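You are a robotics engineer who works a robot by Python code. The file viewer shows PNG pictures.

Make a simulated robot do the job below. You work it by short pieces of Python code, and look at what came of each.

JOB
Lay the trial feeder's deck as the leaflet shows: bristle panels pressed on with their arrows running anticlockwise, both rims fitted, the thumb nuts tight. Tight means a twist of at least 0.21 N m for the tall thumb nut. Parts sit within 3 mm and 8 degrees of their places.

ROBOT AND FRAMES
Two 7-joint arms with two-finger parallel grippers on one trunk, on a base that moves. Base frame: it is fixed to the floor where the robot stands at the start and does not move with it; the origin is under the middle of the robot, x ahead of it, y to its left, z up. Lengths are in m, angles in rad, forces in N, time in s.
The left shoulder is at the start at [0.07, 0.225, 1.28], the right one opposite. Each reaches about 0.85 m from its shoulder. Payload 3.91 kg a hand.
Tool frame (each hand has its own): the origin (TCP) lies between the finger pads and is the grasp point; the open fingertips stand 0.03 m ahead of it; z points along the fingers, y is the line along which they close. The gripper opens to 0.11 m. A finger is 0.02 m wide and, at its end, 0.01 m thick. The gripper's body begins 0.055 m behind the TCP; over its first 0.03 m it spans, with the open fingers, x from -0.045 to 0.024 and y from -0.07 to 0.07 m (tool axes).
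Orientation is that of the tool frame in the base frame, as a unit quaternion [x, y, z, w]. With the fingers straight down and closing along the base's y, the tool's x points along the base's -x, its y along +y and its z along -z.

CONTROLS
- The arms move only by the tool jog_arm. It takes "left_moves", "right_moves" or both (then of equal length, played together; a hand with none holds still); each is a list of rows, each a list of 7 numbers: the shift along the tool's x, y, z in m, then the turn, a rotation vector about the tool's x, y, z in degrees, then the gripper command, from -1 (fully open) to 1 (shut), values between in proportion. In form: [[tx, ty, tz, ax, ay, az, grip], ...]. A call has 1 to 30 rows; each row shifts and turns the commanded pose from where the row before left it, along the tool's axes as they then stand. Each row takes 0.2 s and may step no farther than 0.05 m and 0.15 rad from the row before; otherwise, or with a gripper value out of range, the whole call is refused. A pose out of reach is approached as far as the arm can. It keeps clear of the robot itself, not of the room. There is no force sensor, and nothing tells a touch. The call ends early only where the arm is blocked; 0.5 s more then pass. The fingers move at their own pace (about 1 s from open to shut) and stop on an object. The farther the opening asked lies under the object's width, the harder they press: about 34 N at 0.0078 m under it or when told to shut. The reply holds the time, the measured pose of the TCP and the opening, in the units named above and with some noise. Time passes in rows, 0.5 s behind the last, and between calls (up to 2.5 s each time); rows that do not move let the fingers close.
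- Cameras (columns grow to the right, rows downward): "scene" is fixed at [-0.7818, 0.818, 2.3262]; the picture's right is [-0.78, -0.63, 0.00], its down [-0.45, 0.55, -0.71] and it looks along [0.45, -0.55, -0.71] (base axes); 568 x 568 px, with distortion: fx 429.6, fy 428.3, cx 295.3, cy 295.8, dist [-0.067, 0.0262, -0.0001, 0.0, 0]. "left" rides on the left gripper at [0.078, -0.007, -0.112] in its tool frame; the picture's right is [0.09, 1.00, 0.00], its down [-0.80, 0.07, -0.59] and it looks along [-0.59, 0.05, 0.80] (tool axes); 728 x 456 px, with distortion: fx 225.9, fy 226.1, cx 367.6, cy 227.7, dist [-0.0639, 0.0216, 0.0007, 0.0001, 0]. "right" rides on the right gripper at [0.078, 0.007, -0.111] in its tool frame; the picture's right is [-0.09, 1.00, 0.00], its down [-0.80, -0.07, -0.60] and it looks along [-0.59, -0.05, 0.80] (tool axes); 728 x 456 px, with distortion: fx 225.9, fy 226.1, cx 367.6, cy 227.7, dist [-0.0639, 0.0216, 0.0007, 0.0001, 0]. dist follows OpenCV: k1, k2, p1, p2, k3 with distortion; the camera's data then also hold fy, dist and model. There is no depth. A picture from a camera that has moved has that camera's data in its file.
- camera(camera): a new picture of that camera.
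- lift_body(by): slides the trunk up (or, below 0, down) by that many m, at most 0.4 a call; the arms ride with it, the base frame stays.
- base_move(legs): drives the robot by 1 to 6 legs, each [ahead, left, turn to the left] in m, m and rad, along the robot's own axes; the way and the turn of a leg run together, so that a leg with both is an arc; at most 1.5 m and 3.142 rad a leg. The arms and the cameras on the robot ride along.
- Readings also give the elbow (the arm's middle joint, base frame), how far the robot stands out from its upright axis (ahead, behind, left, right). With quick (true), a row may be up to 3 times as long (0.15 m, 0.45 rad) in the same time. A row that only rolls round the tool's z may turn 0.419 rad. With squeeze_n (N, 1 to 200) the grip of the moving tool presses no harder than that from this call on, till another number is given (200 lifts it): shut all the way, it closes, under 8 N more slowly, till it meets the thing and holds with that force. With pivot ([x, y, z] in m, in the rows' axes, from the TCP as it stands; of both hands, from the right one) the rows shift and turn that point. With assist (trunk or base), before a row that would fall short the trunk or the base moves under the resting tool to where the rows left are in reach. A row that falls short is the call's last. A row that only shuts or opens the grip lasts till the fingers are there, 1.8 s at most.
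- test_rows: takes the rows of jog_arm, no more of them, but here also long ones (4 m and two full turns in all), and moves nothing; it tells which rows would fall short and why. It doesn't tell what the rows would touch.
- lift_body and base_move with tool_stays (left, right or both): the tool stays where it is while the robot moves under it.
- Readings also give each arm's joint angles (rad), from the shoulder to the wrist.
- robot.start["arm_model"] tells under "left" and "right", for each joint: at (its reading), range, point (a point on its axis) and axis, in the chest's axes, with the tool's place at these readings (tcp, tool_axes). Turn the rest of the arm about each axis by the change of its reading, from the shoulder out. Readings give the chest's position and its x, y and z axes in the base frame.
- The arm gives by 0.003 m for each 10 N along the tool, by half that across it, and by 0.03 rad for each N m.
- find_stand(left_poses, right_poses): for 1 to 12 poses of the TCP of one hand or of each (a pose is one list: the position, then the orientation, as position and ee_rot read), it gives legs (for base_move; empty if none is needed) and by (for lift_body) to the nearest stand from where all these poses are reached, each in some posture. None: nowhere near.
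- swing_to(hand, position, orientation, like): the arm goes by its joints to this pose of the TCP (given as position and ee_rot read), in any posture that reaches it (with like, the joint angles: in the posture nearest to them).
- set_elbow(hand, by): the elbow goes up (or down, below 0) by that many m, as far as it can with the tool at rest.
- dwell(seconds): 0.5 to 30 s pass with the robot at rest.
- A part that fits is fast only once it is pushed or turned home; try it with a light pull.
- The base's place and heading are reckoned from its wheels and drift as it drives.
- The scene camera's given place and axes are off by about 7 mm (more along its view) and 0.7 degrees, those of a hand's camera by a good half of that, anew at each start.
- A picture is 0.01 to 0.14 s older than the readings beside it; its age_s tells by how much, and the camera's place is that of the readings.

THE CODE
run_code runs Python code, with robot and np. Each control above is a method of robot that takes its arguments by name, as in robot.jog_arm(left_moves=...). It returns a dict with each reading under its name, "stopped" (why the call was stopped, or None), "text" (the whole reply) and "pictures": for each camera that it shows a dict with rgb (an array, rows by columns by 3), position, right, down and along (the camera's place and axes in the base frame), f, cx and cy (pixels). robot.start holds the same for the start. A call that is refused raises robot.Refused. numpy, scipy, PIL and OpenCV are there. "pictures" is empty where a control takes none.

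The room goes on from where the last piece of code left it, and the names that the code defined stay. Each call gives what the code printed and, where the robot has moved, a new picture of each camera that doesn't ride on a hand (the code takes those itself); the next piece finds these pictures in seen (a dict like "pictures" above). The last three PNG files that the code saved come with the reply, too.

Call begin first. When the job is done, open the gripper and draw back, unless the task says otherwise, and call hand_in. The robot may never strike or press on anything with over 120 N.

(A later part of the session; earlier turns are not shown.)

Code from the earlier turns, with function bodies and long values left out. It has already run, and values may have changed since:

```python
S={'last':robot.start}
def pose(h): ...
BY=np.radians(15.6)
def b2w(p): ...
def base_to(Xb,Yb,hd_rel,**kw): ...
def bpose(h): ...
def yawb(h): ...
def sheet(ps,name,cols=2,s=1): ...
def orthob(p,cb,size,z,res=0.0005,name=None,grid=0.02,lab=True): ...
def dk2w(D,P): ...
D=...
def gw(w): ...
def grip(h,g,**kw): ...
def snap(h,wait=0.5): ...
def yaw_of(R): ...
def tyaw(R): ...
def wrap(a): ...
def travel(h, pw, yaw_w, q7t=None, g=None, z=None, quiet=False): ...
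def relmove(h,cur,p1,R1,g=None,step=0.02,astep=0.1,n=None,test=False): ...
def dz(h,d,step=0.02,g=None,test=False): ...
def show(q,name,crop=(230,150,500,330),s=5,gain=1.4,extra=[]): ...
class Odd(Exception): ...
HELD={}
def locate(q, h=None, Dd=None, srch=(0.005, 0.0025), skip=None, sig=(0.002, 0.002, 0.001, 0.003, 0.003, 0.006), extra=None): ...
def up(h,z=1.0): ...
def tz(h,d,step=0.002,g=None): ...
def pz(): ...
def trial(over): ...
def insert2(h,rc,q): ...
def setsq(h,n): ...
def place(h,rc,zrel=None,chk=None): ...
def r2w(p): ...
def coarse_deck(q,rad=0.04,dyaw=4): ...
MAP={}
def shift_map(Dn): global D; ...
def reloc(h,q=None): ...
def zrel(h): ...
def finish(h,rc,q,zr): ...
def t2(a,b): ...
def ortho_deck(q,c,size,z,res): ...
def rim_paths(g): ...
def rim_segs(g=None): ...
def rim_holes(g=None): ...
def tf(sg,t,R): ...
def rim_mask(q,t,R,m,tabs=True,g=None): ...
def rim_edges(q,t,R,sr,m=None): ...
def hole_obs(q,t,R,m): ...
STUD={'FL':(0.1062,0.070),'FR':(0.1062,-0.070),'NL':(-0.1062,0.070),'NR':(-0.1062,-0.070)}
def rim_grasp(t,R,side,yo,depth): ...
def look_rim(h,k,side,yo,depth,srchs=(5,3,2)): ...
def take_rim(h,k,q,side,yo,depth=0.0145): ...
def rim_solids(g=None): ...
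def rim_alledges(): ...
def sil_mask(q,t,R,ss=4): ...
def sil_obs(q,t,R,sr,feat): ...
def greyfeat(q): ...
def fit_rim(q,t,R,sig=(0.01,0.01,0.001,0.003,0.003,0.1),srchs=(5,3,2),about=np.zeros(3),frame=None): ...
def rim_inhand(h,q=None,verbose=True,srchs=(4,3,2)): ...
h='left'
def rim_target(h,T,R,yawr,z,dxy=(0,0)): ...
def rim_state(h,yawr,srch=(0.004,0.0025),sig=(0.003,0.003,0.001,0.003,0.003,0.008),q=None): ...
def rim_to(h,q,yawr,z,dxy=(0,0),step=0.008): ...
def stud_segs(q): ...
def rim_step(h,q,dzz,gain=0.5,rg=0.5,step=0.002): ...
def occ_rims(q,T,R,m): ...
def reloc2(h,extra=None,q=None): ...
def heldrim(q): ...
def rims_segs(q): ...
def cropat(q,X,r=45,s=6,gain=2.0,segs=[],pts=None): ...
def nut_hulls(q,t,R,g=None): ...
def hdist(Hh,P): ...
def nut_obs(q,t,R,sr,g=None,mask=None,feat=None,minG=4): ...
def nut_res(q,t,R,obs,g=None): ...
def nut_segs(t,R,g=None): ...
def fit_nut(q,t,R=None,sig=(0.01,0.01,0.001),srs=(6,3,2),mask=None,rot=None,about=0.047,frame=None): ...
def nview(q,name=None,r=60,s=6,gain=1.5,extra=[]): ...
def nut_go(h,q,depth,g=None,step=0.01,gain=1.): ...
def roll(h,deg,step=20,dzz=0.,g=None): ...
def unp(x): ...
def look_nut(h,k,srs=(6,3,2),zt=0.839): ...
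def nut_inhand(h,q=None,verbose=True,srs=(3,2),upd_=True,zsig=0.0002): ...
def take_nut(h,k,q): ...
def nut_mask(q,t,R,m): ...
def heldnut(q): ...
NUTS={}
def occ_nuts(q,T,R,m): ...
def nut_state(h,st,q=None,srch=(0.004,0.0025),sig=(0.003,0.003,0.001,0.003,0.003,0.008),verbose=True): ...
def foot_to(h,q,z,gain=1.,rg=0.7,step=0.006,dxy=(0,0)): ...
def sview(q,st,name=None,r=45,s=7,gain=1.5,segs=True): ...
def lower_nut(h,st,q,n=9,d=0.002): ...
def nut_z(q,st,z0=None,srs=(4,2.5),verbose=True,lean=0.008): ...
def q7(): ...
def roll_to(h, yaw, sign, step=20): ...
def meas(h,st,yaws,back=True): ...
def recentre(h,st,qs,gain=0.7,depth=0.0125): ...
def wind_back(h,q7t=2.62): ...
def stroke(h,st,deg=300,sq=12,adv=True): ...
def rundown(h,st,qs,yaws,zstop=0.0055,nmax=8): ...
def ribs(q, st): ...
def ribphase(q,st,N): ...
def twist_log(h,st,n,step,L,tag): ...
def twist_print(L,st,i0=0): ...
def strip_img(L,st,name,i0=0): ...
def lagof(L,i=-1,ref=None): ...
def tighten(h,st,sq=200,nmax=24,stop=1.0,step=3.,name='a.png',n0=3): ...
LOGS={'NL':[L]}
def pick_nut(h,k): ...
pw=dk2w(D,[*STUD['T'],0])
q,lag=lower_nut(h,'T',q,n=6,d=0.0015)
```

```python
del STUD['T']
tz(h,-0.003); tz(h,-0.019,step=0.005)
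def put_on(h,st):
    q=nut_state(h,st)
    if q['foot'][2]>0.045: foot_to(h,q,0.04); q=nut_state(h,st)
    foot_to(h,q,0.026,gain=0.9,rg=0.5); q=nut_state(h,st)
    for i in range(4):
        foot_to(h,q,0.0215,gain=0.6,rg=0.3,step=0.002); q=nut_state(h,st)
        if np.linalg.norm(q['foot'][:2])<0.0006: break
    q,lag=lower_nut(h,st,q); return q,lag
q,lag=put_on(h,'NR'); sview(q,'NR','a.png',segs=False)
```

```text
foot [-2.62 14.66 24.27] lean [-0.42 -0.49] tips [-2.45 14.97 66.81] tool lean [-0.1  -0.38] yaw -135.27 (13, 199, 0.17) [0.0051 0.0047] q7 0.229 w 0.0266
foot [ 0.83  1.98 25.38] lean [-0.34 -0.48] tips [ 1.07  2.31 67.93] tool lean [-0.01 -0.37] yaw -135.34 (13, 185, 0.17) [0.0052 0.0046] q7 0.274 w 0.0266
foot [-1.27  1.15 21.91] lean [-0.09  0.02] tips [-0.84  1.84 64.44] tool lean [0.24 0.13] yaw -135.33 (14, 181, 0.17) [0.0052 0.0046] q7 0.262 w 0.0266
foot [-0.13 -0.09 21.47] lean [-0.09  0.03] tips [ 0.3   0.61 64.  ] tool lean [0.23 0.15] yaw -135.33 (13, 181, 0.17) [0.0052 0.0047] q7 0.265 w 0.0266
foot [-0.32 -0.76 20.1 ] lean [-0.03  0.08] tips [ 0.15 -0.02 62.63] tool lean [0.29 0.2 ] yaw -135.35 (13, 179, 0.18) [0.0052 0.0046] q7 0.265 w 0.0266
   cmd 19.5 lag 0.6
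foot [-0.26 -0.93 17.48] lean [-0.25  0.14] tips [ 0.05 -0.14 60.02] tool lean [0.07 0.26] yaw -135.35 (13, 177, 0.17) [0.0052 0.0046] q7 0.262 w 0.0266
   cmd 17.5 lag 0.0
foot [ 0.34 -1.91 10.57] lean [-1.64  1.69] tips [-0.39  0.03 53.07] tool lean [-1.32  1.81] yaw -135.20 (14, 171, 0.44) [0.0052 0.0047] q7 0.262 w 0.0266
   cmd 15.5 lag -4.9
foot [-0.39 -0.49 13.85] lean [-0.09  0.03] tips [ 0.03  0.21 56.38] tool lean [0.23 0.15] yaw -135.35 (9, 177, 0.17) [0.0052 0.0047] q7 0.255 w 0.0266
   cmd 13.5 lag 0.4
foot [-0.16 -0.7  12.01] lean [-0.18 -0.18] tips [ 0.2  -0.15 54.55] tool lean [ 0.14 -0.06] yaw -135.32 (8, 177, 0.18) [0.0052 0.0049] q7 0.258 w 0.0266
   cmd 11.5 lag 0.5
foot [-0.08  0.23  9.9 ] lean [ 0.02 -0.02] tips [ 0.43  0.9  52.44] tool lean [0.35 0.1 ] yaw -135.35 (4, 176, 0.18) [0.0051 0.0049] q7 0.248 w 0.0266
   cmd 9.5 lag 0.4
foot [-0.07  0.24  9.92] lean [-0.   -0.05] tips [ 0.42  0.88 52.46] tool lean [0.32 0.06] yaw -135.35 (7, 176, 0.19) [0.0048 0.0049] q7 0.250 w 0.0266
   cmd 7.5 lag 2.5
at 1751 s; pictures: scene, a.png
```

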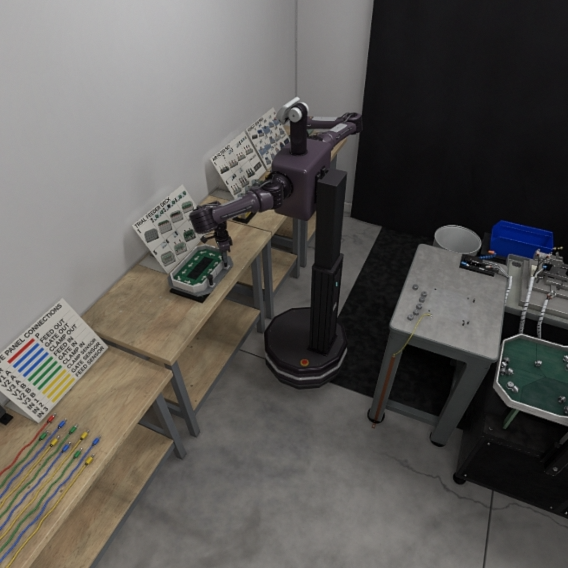

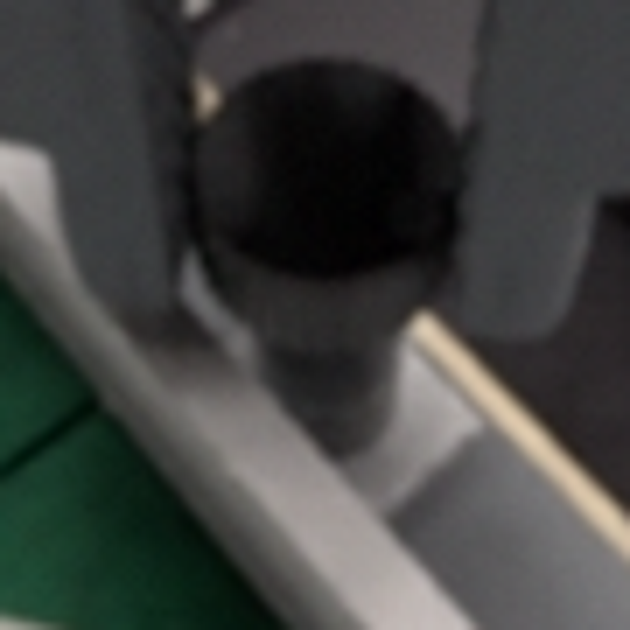

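```python
_locate0=locate
def nut_state(h,st,q=None,srch=(0.004,0.0025),sig=(0.003,0.003,0.001,0.002,0.002,0.008),verbose=True):
    q=q or snap(h); ex=heldnut(q); T,R=locate(q,None,srch=srch,sig=sig,extra=ex)
    if q['dinf'][3]>0.24 or np.abs(q['dinf'][5][:2]).max()>0.6:
        q.pop('dbg',None); T,R=locate(q,None,srch=(0.002,0.0015),sig=(0.001,0.001,0.0003,0.0005,0.0005,0.004),extra=ex)
    tp,Rt=q['tool']; s0=np.r_[STUD[st],0]
    dk=lambda P:R.inv().apply(tp+Rt.apply(P)-T)-s0
    q['tipd']=dk([0,0,0.03]); q['ax']=R.inv().apply(Rt.apply([0,0,-1])); q['yawd']=np.degrees(wrap(tyaw(Rt)-yaw_of(R))); S['q']=q
    s_=''
    if HELD.get(h):
        k,tl,Rl=HELD[h]; q['foot']=dk(tl); q['nax']=R.inv().apply((Rt*Rl).apply([0,0,1])); s_='foot %s'%(np.round(q['foot']*1e3,2))
    if verbose: print(s_,'tips',np.round(q['tipd']*1e3,2),'tool lean',np.round(np.degrees(q['ax'][:2]),2),'yaw %.2f'%q['yawd'],q['dinf'][1:4],pz()[0],'q7 %.3f'%q7(),'w',q['w'])
    return q
def start_thread(h,st,yaws,lag):
    tz(h,-(lag-0.002)); d=np.degrees(q7()+2.6); roll(h,d,step=10); q=nut_state(h,st)
    tz(h,-0.0015); grip(h,gw(0.042),squeeze_n=200); HELD[h]=None; NUTS[st]=0.0098
    return meas(h,st,yaws)
qs=start_thread(h,'NR',(90,135,-90),lag)
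qs=rundown(h,'NR',qs,(90,135,-90),zstop=0.0063)
nview(qs[0],'a.png')
```

```text
foot [0.23 0.12 8.66] tips [ 0.19 -0.44 51.2 ] tool lean [0.05 0.11] yaw 61.21 (25, 97, 0.22) [0.0047 0.0041] q7 -2.588 w 0.0266
 tips [ 0.38 -0.07 52.22] tool lean [-0.11  0.08] yaw 89.89 (35, 161, 0.13) [0.0052 0.0047] q7 -2.101 w 0.0426
  nut foot z 9.41 top [ 0.04 -0.13 62.81] 44 0.12
 tips [ 0.73  0.52 51.72] tool lean [ 0.17 -0.08] yaw 134.91 (11, 258, 0.19) [0.0051 0.0047] q7 -1.337 w 0.0426
  nut foot z 9.84 top [ 0.31  0.06 63.24] 43 0.08
 tips [-0.06 -0.19 51.99] tool lean [0.14 0.17] yaw -90.29 (13, 173, 0.15) [0.0052 0.0046] q7 1.002 w 0.0426
  nut foot z 9.38 top [-0.21  0.14 62.78] 43 0.15
foot z 8.70 (-0.84) tips [ 0.25 -0.13 50.3 ] tops [np.float64(61.9), np.float64(62.4), np.float64(62.0)] t 1778.2
foot z 7.90 (-0.80) tips [ 0.37 -0.12 48.03] tops [np.float64(61.2), np.float64(61.6), np.float64(61.1)] t 1796.3
foot z 7.02 (-0.89) tips [ 0.17  0.02 47.98] tops [np.float64(60.2), np.float64(60.9), np.float64(60.2)] t 1813.1
foot z 6.31 (-0.71) tips [-0.36  0.51 47.07] tops [np.float64(59.7), np.float64(60.0), np.float64(59.4)] t 1828.6
foot z 5.84 (-0.47) tips [ 0.68 -0.18 46.26] tops [np.float64(58.9), np.float64(59.6), np.float64(59.2)] t 1846.3
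at 1846 s; pictures: scene, a.png
```

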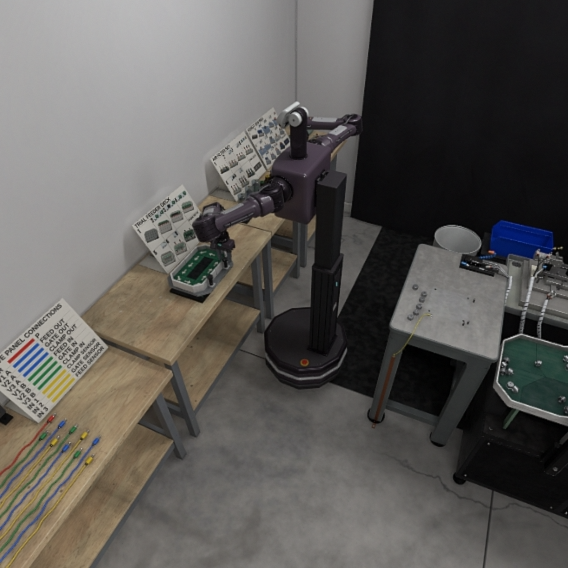

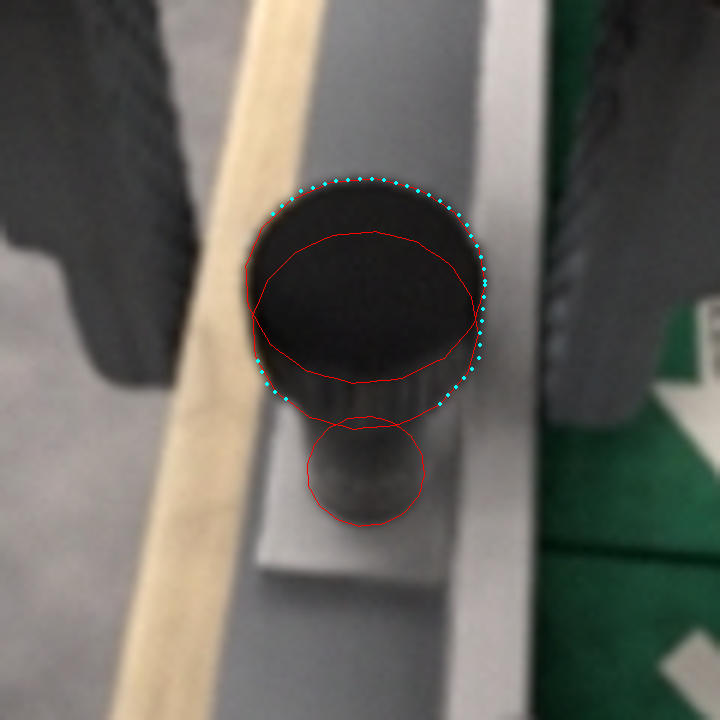

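```python
def twist_print(L,st,i0=0):
    f=lambda a,j:np.degrees(wrap(np.radians(a[j]+a[1]-L[0][j]-L[0][1])))
    b=[np.mean([f(a,j) for a in L if a[0]=='open']) for j in (2,3)]
    out=[]
    for a in L[i0:]:
        q=a[5]; q['top']=np.zeros(3); am,p=ribphase(q,st,36)
        out.append('%s%d: lag %.2f/%.2f w%.1f rib %.1f(%.1f)'%(a[0][0],a[1],f(a,2)-b[0],f(a,3)-b[1],q['w']*1e3,p,am))
    for i in range(0,len(out),3): print('   '.join(out[i:i+3]))
recentre(h,'NR',qs); roll(h,5)
L=tighten(h,'NR',nmax=55); LOGS['NR']=[L]
```

```text
o3: lag -0.06/-0.03 w41.8 rib -1.0(1.6)   o6: lag 0.07/0.05 w41.8 rib -1.2(0.9)   o9: lag 0.05/-0.03 w41.8 rib -0.8(1.5)
g12: lag 0.03/0.05 w26.0 rib -3.4(1.0)   g15: lag -0.01/0.13 w25.9 rib 4.5(1.5)   g18: lag 0.12/0.14 w25.9 rib 2.2(1.1)
g21: lag 0.14/0.13 w25.9 rib -0.8(1.1)   g24: lag 0.08/0.12 w25.9 rib -2.9(0.9)   g27: lag 0.21/0.26 w25.9 rib 4.6(1.5)
g30: lag 0.29/0.16 w25.9 rib 1.9(1.4)   g33: lag 0.41/0.37 w25.9 rib -0.8(0.8)   g36: lag -0.04/-0.03 w25.9 rib -3.8(0.6)
g39: lag 0.07/0.07 w25.9 rib -2.6(0.1)   g42: lag 0.11/0.15 w25.9 rib 0.7(0.3)   g45: lag 0.26/0.27 w25.9 rib 0.0(0.1)
g48: lag 0.28/0.15 w25.9 rib -2.2(0.2)   g51: lag 0.33/0.33 w25.9 rib -4.8(0.6)   g54: lag 0.40/0.41 w25.9 rib 3.0(0.7)
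g57: lag 0.14/0.07 w25.9 rib 0.4(0.8)   g60: lag 0.10/0.09 w25.9 rib -2.3(1.0)   g63: lag 0.30/0.15 w25.9 rib 4.6(1.2)
g66: lag 0.23/0.14 w25.9 rib 1.2(1.3)   g69: lag 0.35/0.24 w25.9 rib -0.0(1.2)   g72: lag 0.08/0.16 w25.9 rib -3.4(0.9)
g75: lag 0.34/0.32 w25.9 rib 3.9(0.6)   g78: lag 0.14/0.01 w25.9 rib 1.1(0.2)   g81: lag 0.20/0.21 w25.9 rib -1.2(0.3)
g84: lag 0.29/0.31 w25.9 rib 4.5(0.4)   g87: lag 0.11/0.18 w25.9 rib -1.9(0.4)   g90: lag 0.13/0.06 w25.9 rib -4.7(0.3)
g93: lag 0.26/0.18 w25.9 rib 2.4(0.6)   g96: lag 0.20/0.20 w25.9 rib -0.5(0.6)   g99: lag 0.40/0.44 w26.0 rib -3.4(0.5)
g102: lag 0.39/0.35 w26.0 rib -4.2(0.4)   g105: lag 0.12/0.14 w25.8 rib 3.2(1.2)   g108: lag 0.19/0.27 w25.8 rib 0.2(1.4)
g111: lag 0.38/0.51 w26.1 rib -2.6(1.4)   g114: lag 0.38/0.30 w26.1 rib 4.4(1.5)   g117: lag 0.47/0.53 w26.1 rib 1.7(1.3)
g120: lag 0.67/0.53 w26.1 rib -0.4(1.2)   g123: lag 0.57/0.61 w26.2 rib -2.4(1.5)   g126: lag 0.59/0.71 w26.6 rib -3.6(1.4)
g129: lag 0.54/0.54 w26.6 rib 3.4(1.5)   g132: lag 0.28/0.23 w26.6 rib 1.1(1.0)   g135: lag 0.21/0.12 w26.7 rib -1.2(0.8)
g138: lag 0.32/0.25 w26.7 rib -3.8(0.7)   g141: lag 0.42/0.35 w26.7 rib -2.4(0.2)   g144: lag 0.51/0.41 w26.5 rib 3.3(0.2)
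g147: lag 0.44/0.33 w26.5 rib 4.4(0.2)   g150: lag 0.36/0.35 w26.5 rib 3.2(0.6)   g153: lag 0.80/0.73 w26.5 rib 2.8(0.5)
g156: lag 0.70/0.66 w26.4 rib 1.6(0.4)   g159: lag 0.51/0.53 w26.2 rib 2.9(0.8)   g162: lag 0.53/0.66 w26.1 rib 2.9(1.6)
g165: lag 0.76/0.88 w26.0 rib 3.0(1.0)   o165: lag -0.09/-0.04 w42.0 rib 2.8(1.8)   o168: lag -0.13/-0.19 w42.0 rib 2.8(2.8)
o171: lag 0.15/0.24 w42.0 rib 2.9(1.8)
peak lag 0.88 deg
at 1919 s; pictures: scene, a.png
```

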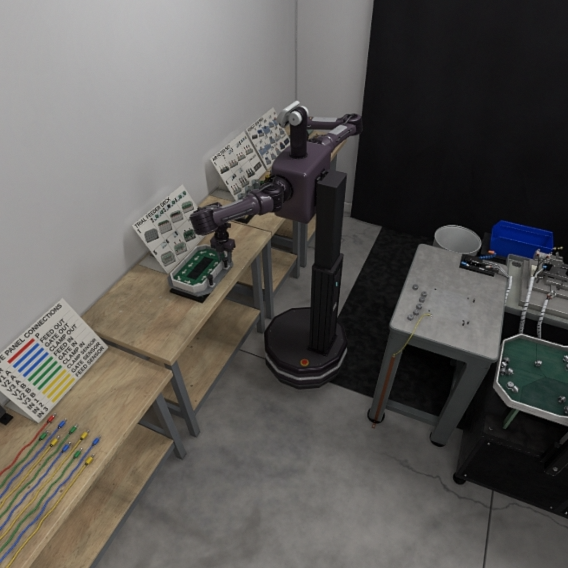

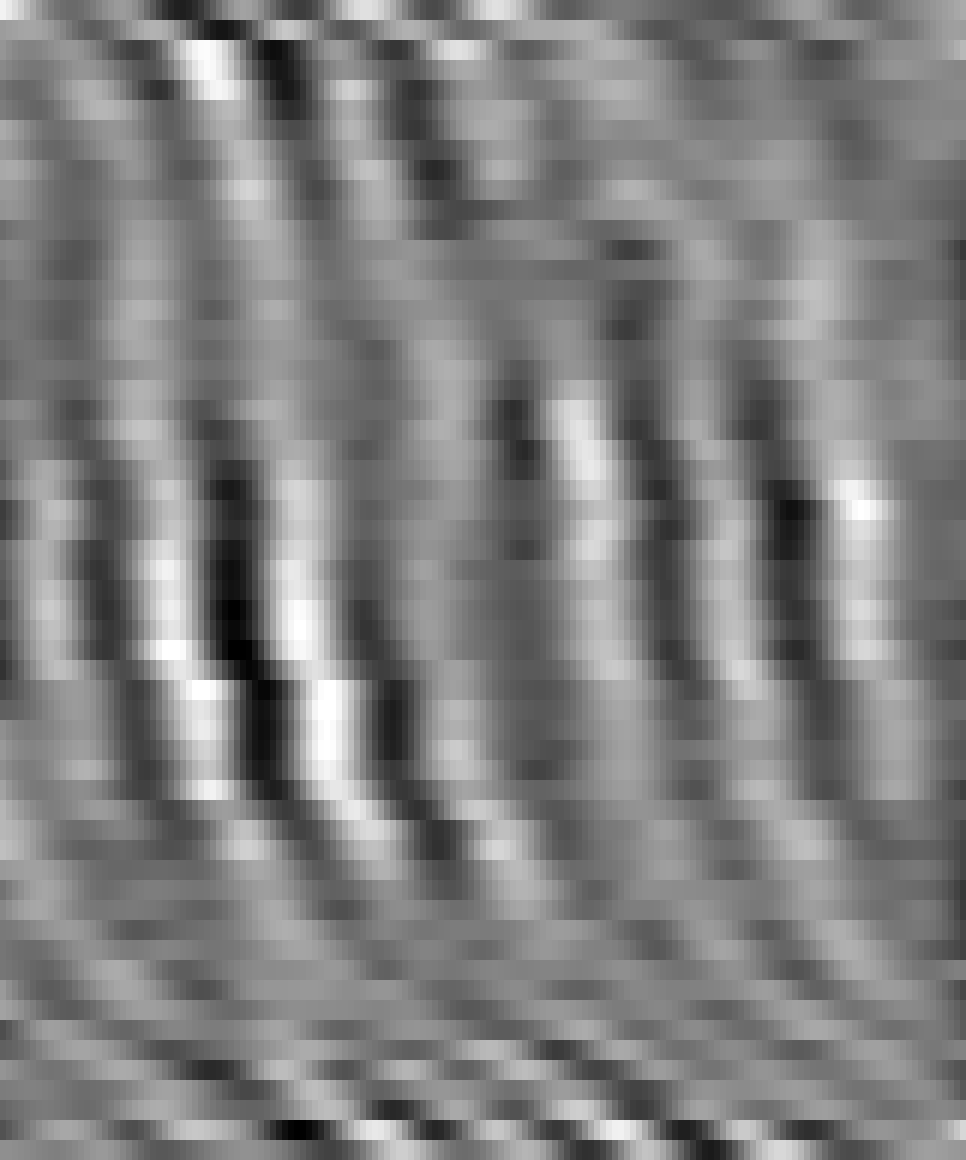

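```python
roll_to(h,90,-1); qs=meas(h,'NR',(90,135,-90)); recentre(h,'NR',qs); roll_to(h,160,1)
L=tighten(h,'NR',nmax=22,stop=1.2); LOGS['NR'].append(L)
```

```text
Traceback (most recent call last):
  File "code141", line 2, in <module>
    roll_to(h,90,-1); qs=meas(h,'NR',(90,135,-90)); recentre(h,'NR',qs); roll_to(h,160,1)
    ~~~~~~~^^^^^^^^^
  File "code126", line 7, in roll_to
    return roll(h,sign*d,step)
  File "code117", line 3, in roll
    n=max(1,int(np.ceil(abs(deg)/(step if dzz==0 else min(step,8.2))))); return run_rows(h,[[0,0,dzz/n,0,0,deg/n,G[h] if g is None else g]]*n,test=True)
                                                                                ~~~~~~~~^^^^^^^^^^^^^^^^^^^^^^^^^^^^^^^^^^^^^^^^^^^^^^^^^^^^^^^^^^^^^^^^
  File "code21", line 8, in run_rows
    if 'every row is in reach' not in t['text']: raise Short('test: '+t['text'])
                                                 ^^^^^^^^^^^^^^^^^^^^^^^^^^^^^^^
Short: test: left hand would fall short: row 16, 17, 18 (row 16: joint 5, 7 at its end (1 is at the shoulder); short by 0.003 m and 0.349 rad; another posture of the arm reaches the last pose; with assist the robot looks for a place from which the rows are in reach)
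at 1919 s; pictures: scene
```

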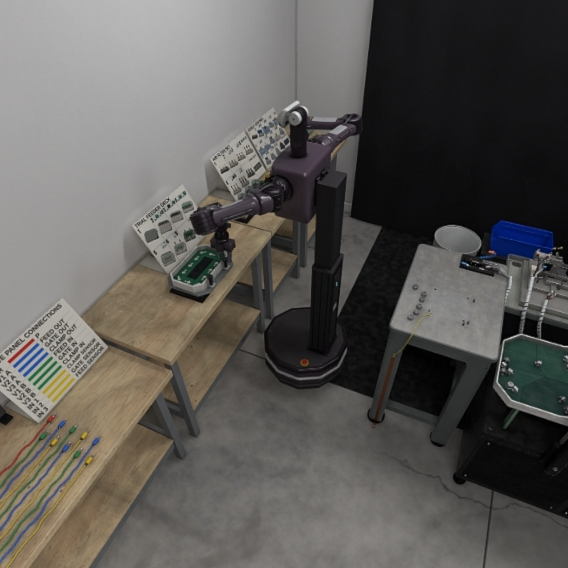

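```python
def roll_to(h,yaw,sign=None,step=20):
    d=np.degrees(wrap(np.radians(np.degrees(tyaw(pose(h)[1])-D[3])-yaw)))
    d=min((d-360,d,d+360),key=lambda a:abs(q7()-np.radians(a)))
    if abs(d)>0.3: return roll(h,d,step)
qs=meas(h,'NR',(90,135,-90)); recentre(h,'NR',qs); roll_to(h,160)
L=tighten(h,'NR',nmax=22,stop=1.2); LOGS['NR'].append(L)
```

```text
tips [-0.48  0.36 46.12] tool lean [0.05 0.15] yaw 89.75 (36, 155, 0.16) [0.0052 0.0046] q7 -2.089 w 0.042
  nut foot z 5.81 top [ 0.1  -0.2  59.21] 43 0.09
 tips [-0.07 -0.16 46.45] tool lean [-0.02  0.04] yaw 134.69 (11, 250, 0.2) [0.0052 0.0046] q7 -1.314 w 0.042
  nut foot z 6.14 top [ 0.32  0.04 59.54] 44 0.14
 tips [-0.34  0.5  46.05] tool lean [0.06 0.31] yaw -90.37 (14, 168, 0.14) [0.0051 0.0046] q7 1.019 w 0.042
  nut foot z 5.64 top [-0.29  0.22 59.04] 40 0.19
o3: lag -0.00/0.13 w42.0 rib -1.2(0.6)   o6: lag -0.02/-0.20 w42.0 rib -0.3(0.8)   o9: lag 0.06/0.04 w42.0 rib -1.2(0.9)
g12: lag 0.77/0.63 w26.4 rib -1.1(1.6)   g15: lag 0.85/0.84 w26.5 rib -1.4(1.5)   g18: lag 0.84/0.82 w26.5 rib -1.2(1.1)
g21: lag 0.63/0.68 w26.5 rib -1.0(1.5)   g24: lag 0.49/0.51 w26.0 rib -0.8(1.4)   g27: lag 0.68/0.67 w25.8 rib -1.1(0.9)
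g30: lag 0.65/0.73 w26.2 rib -0.7(1.1)   o30: lag -0.08/-0.11 w42.2 rib -1.2(0.7)   o33: lag 0.18/0.25 w42.2 rib -0.5(0.3)
o36: lag -0.13/-0.12 w42.2 rib 1.6(0.1)
peak lag 0.84 deg
at 1944 s; pictures: scene, a.png
```

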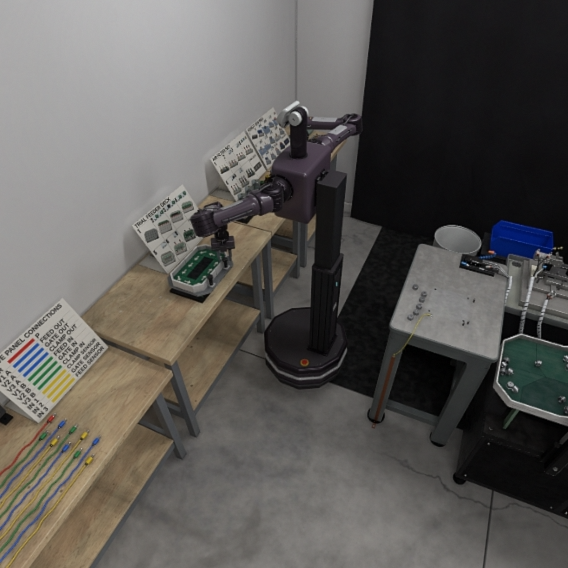

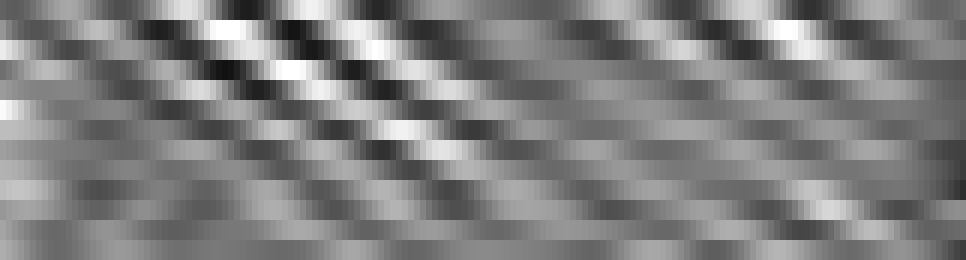

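```python
tz(h,-0.03,step=0.01); travel(h,b2w([0.50,-0.33,1.05]),BY+np.radians(150))
base_to(0.125,-0.68,-35)
print(bpose(h)[0],yawb(h),S['last']['left_joint angles'])
travel(h,b2w([0.58,-0.40,1.04]),BY+np.radians(135)); q=reloc(h)
travel(h,b2w([0.68,-0.68,1.06]),BY+np.radians(90),g=-1)
q=snap(h); orthob(q,(0.70,-0.71),0.3,0.8924,res=0.0004,name='a.png'); sheet([q],'b.png',cols=1,s=2)
```

```text
left at [ 0.5008 -0.3305  1.0487] yaw 150.1 err [ 0.8 -0.5 -1.3] q [ 1.69  1.07 -1.92  2.08 -1.33 -0.07 -1.1 ] t 1945.7
base [ 0.122  -0.6811] -35.65352282957881 None
[ 0.598  -0.7012  1.0495] 114.24136336800196 [1.689, 1.068, -1.92, 2.077, -1.328, -0.072, -1.105]
left at [ 0.5809 -0.4012  1.0403] yaw 135.1 err [ 0.9 -1.2  0.3] q [ 1.34  2.12 -1.7   2.18 -1.22 -0.1  -1.7 ] t 1951.1
(0, 32, 184, 0.24, array([ 0.4, -1.8,  1.4]), array([-0.36, -0.08,  0.34]))
deck [ 0.5497 -0.2715  0.8969] 1.35 shift [ 1.9 -3.7  0. ] -0.16
left at [ 0.6791 -0.6827  1.0614] yaw 89.9 err [-0.9 -2.7  1.4] q [ 1.54  1.12 -1.69  1.82 -1.42 -0.06 -1.82] t 1953.7
at 1954 s; pictures: scene, a.png, b.png
```

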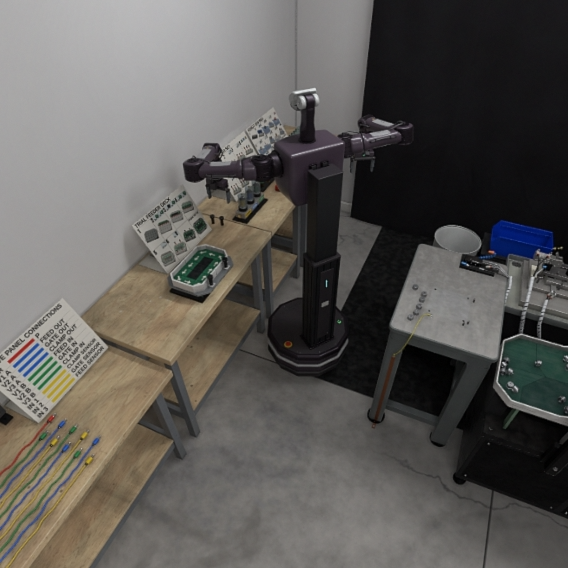

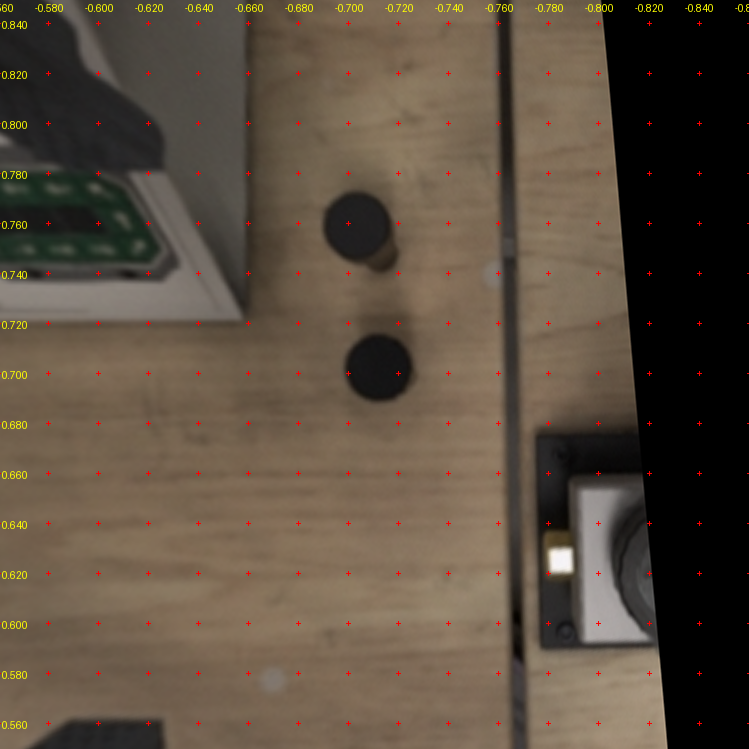

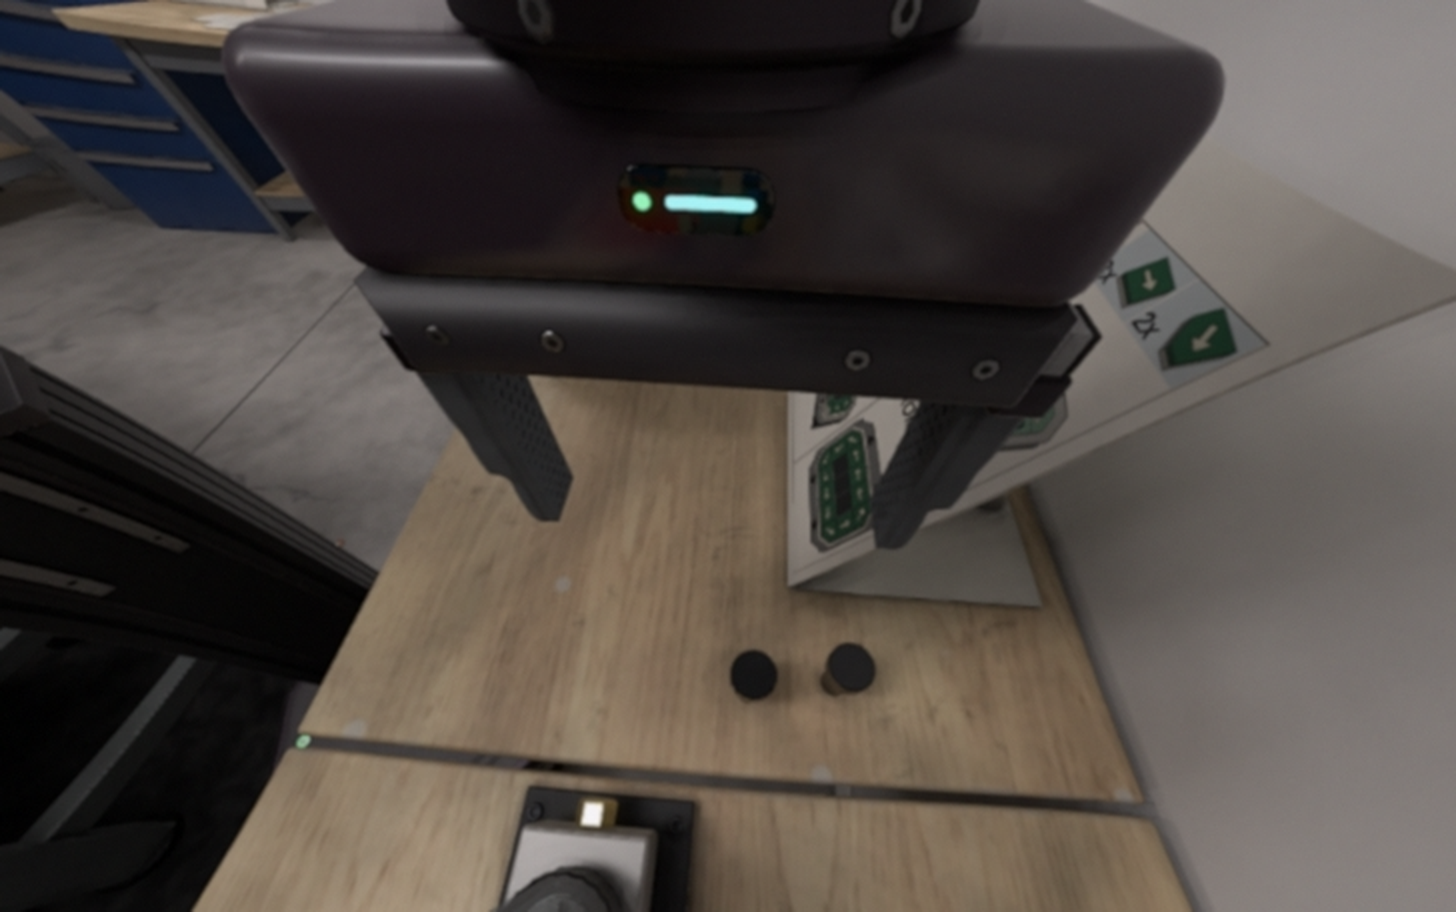

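```python
MAP['N3']=np.r_[b2w([0.7025,-0.712,0.8885]),MAP['N3'][3]]; MAP['N4']=np.r_[b2w([0.759,-0.7035,0.8885]),MAP['N4'][3]]
travel(h,b2w([0.752,-0.708,1.01]),BY+np.radians(62),g=gw(0.048))
q=look_nut(h,'N4'); nut_go(h,q,-0.02,g=gw(0.048),step=0.015)
q=look_nut(h,'N4'); sheet([q],'b.png',cols=1,s=2); nview(q,'a.png')
```

```text
left at [ 0.7544 -0.7045  1.0098] yaw 61.8 err [ 2.4  3.5 -0.2] q [ 1.59  0.9  -1.94  1.41 -1.22  0.06 -2.48] t 1955.5
N4 [ 0.7601 -0.7035  0.839 ] (34, 10, 0.11) head top in tool [ -3.46  -4.77 115.82] tool tilt [-0.12  0.12]
N4 [ 0.7601 -0.7021  0.839 ] (44, 15, 0.08) head top in tool [-1.66 -0.2  50.56] tool tilt [0.37 0.08]
at 1958 s; pictures: scene, b.png, a.png
```

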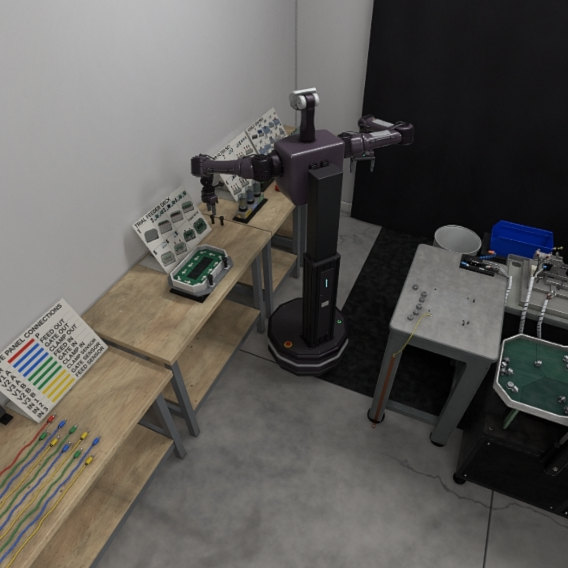

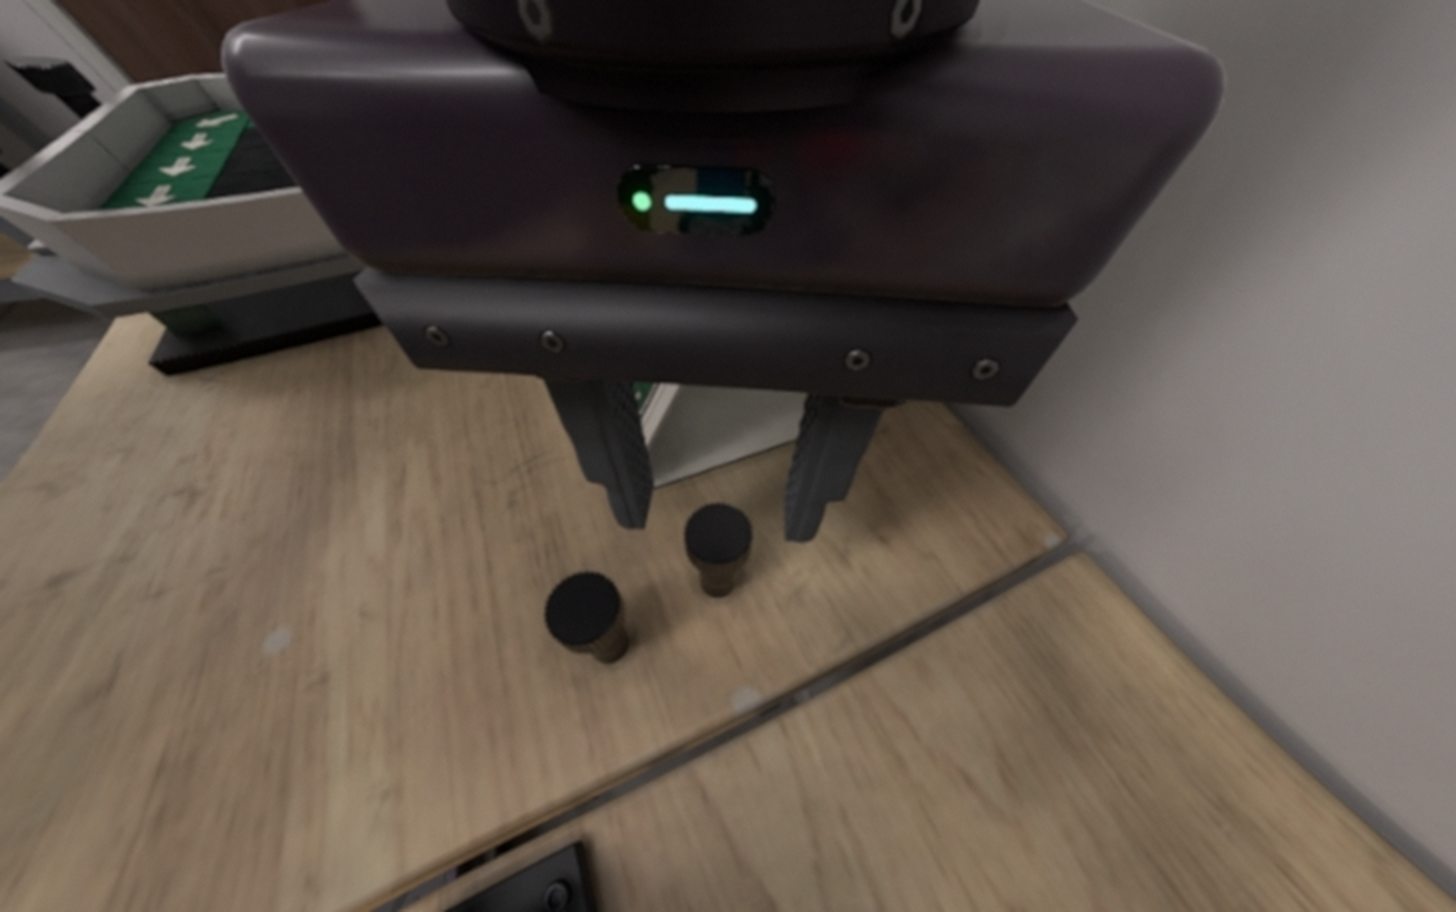

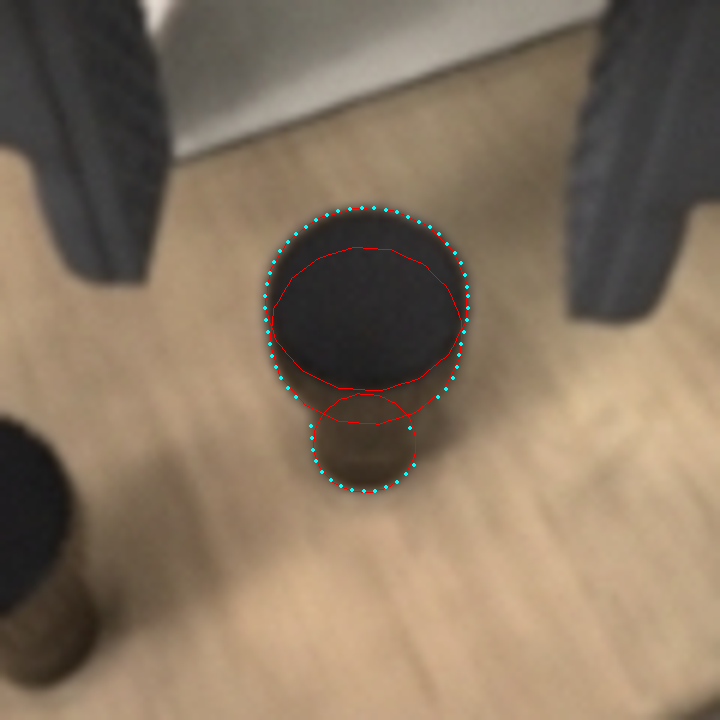

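```python
def pick_nut2(h,k,q):
    nut_go(h,q,0.012,step=0.008)
    for i in range(4):
        q=look_nut(h,k)
        if np.abs(q['nt'][:2]).max()<0.0006 and abs(q['nt'][2]-0.018)<0.0012: break
        if i==3:
            if np.abs(q['nt'][:2]).max()<0.001: break
            raise Odd('not centred')
        relmove(h,q['tool'],q['tool'][0]+q['tool'][1].apply(0.6*(q['nt']-[0,0,0.018])),q['tool'][1])
    return take_nut(h,k,q)
q=pick_nut2(h,'N4',q)
dz(h,0.06,step=0.015); dz(h,0.06,step=0.03); q=nut_inhand(h,upd_=False)
```

```text
N4 [ 0.76   -0.7033  0.8405] (53, 20, 0.09) head top in tool [ 0.86  0.28 18.  ] tool tilt [-0.15 -0.34]
N4 [ 0.76   -0.7033  0.8405] (53, 19, 0.1) head top in tool [ 0.82  0.34 18.11] tool tilt [-0.14 -0.34]
N4 [ 0.7603 -0.7024  0.8396] (53, 21, 0.09) head top in tool [ 0.33 -0.17 17.38] tool tilt [-0.11 -0.28]
0.0336
soft 0.0272
0.0271
firm 0.0264
in hand N4 top [ 0.3  -0.08 17.38] foot [-0.35  0.08 70.78] (12, 18, 0.06) 0.0264
in hand N4 top [ 0.42 -0.08 17.39] foot [-0.42  0.09 70.78] (12, 18, 0.05) 0.0264
in hand N4 top [ 0.34 -0.15 17.39] foot [-0.6   0.06 70.78] (12, 17, 0.06) 0.0264
at 1971 s; pictures: scene, a.png
```

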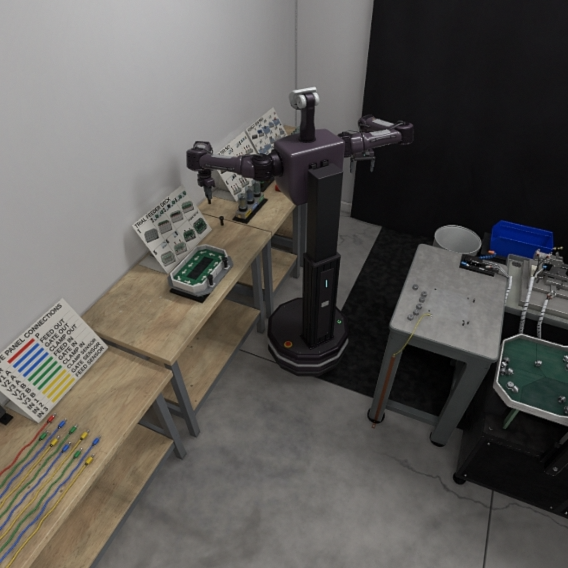

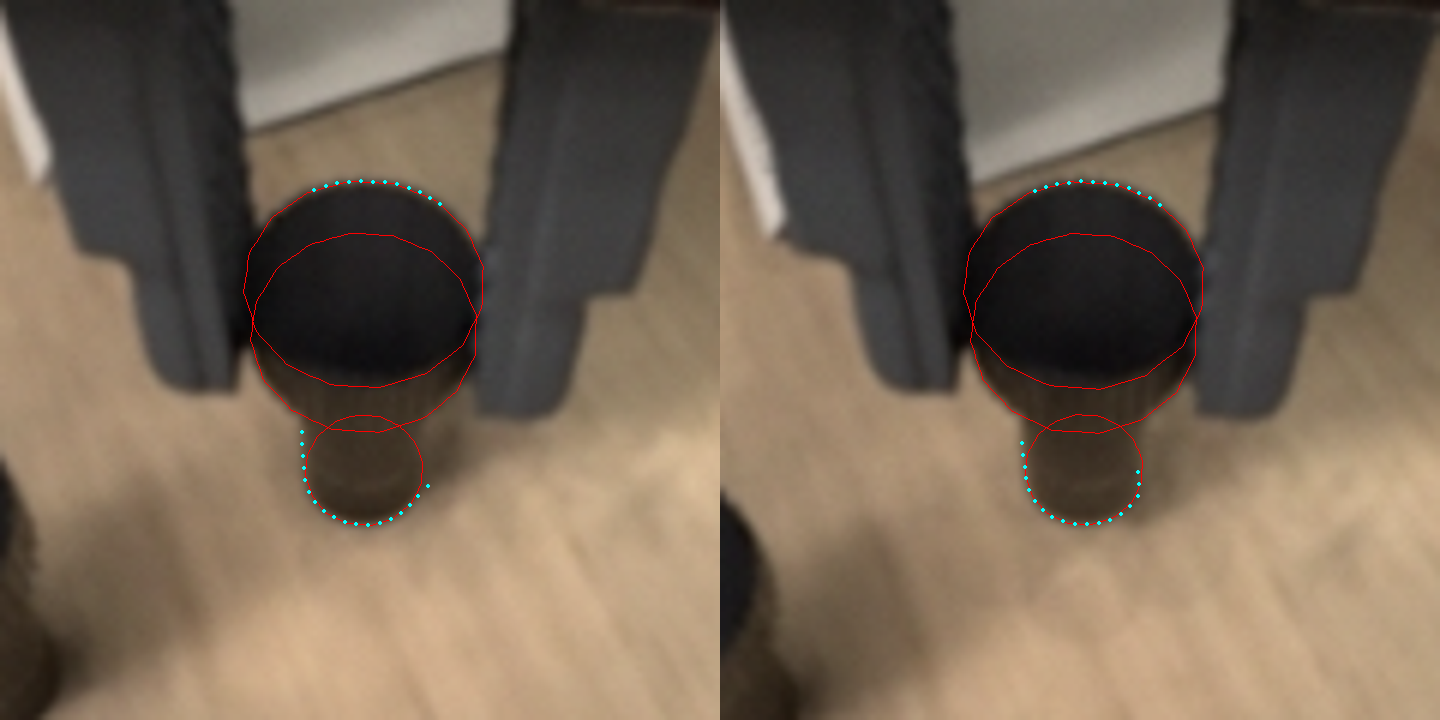

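```python
travel(h,b2w([0.62,-0.68,1.065]),BY+np.radians(100))
base_to(0.115,-0.44,0)
travel(h,b2w([0.56,-0.24,1.055]),BY+np.radians(-45)); q=reloc2(h,heldnut)
pw=dk2w(D,[*STUD['FL'],0]); travel(h,[pw[0],pw[1],1.035],D[3]-np.radians(45))
q,lag=put_on(h,'FL'); sview(q,'FL','a.png',segs=False); show(q,'b.png',crop=(0,0,728,456),s=2,gain=1.3,extra=stud_segs(q))
```

```text
left at [ 0.6191 -0.6841  1.0641] yaw 100.1 err [-0.9 -4.1 -0.9] q [ 1.74  1.13 -1.94  2.05 -1.35 -0.04 -1.44] t 1972.2
base [ 0.1205 -0.4346] -0.13013953146777152 None
left at [ 0.5606 -0.2409  1.0546] yaw -44.8 err [ 0.6 -0.9 -0.4] q [ 1.65  0.81 -1.89  1.91 -1.3  -0.04  1.88] t 1980.9
(0, 13, 282, 0.13, array([-0.2,  0.1, -1.5]), array([-0.01, -0.04, -0.01]))
deck [ 0.5505 -0.2693  0.8969] 1.34 shift [0.8 2.2 0. ] -0.01
left at [ 0.6556 -0.1949  1.0371] yaw -44.0 err [0.6 1.9 2.1] q [ 1.69  0.69 -2.    1.5  -1.22  0.11  1.61] t 1982.4
foot [ 1.88  1.2  69.88] tips [  1.47   1.49 110.66] tool lean [-0.07  0.07] yaw -45.37 (19, 306, 0.13) [0.0061 0.0045] q7 1.611 w 0.0264
foot [ 0.55 -0.39 40.03] tips [ 0.15 -0.08 80.81] tool lean [-0.05  0.1 ] yaw -45.36 (11, 292, 0.15) [0.006  0.0045] q7 1.600 w 0.0264
foot [ 0.12  0.43 25.65] tips [-0.3   0.75 66.43] tool lean [-0.08  0.11] yaw -45.36 (11, 280, 0.17) [0.006  0.0045] q7 1.592 w 0.0264
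foot [-0.42 -0.36 21.66] tips [-0.85 -0.06 62.44] tool lean [-0.09  0.09] yaw -45.36 (11, 277, 0.17) [0.006  0.0045] q7 1.592 w 0.0264
foot [ 0.06  0.21 19.23] tips [-0.32  0.5  60.01] tool lean [-0.02  0.07] yaw -45.38 (11, 274, 0.18) [0.006  0.0045] q7 1.588 w 0.0264
   cmd 19.7 lag -0.4
foot [-0.27  0.33 17.26] tips [-0.65  0.61 58.04] tool lean [-0.02  0.07] yaw -45.37 (11, 270, 0.21) [0.006  0.0045] q7 1.587 w 0.0264
   cmd 17.7 lag -0.4
foot [-0.43 -0.39 14.27] tips [-0.82 -0.1  55.05] tool lean [-0.04  0.07] yaw -45.37 (11, 264, 0.18) [0.006  0.0045] q7 1.587 w 0.0264
   cmd 15.7 lag -1.4
foot [ 0.25  0.15 12.6 ] tips [-0.13  0.45 53.38] tool lean [-0.04  0.09] yaw -45.37 (11, 256, 0.17) [0.006  0.0045] q7 1.583 w 0.0263
   cmd 13.7 lag -1.1
foot [ 0.16 -0.42 10.13] tips [-0.21 -0.09 50.91] tool lean [-0.01  0.12] yaw -45.40 (11, 252, 0.2) [0.0063 0.0043] q7 1.581 w 0.0263
   cmd 11.7 lag -1.5
foot [ 0.15 -0.4  10.19] tips [-0.25 -0.12 50.97] tool lean [-0.06  0.06] yaw -45.39 (11, 252, 0.2) [0.006  0.0043] q7 1.581 w 0.0263
   cmd 9.7 lag 0.5
foot [ 0.16 -0.4  10.17] tips [-0.24 -0.09 50.95] tool lean [-0.06  0.1 ] yaw -45.39 (11, 250, 0.2) [0.006 0.004] q7 1.580 w 0.0263
   cmd 7.7 lag 2.5
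at 1996 s; pictures: scene, a.png, b.png
```

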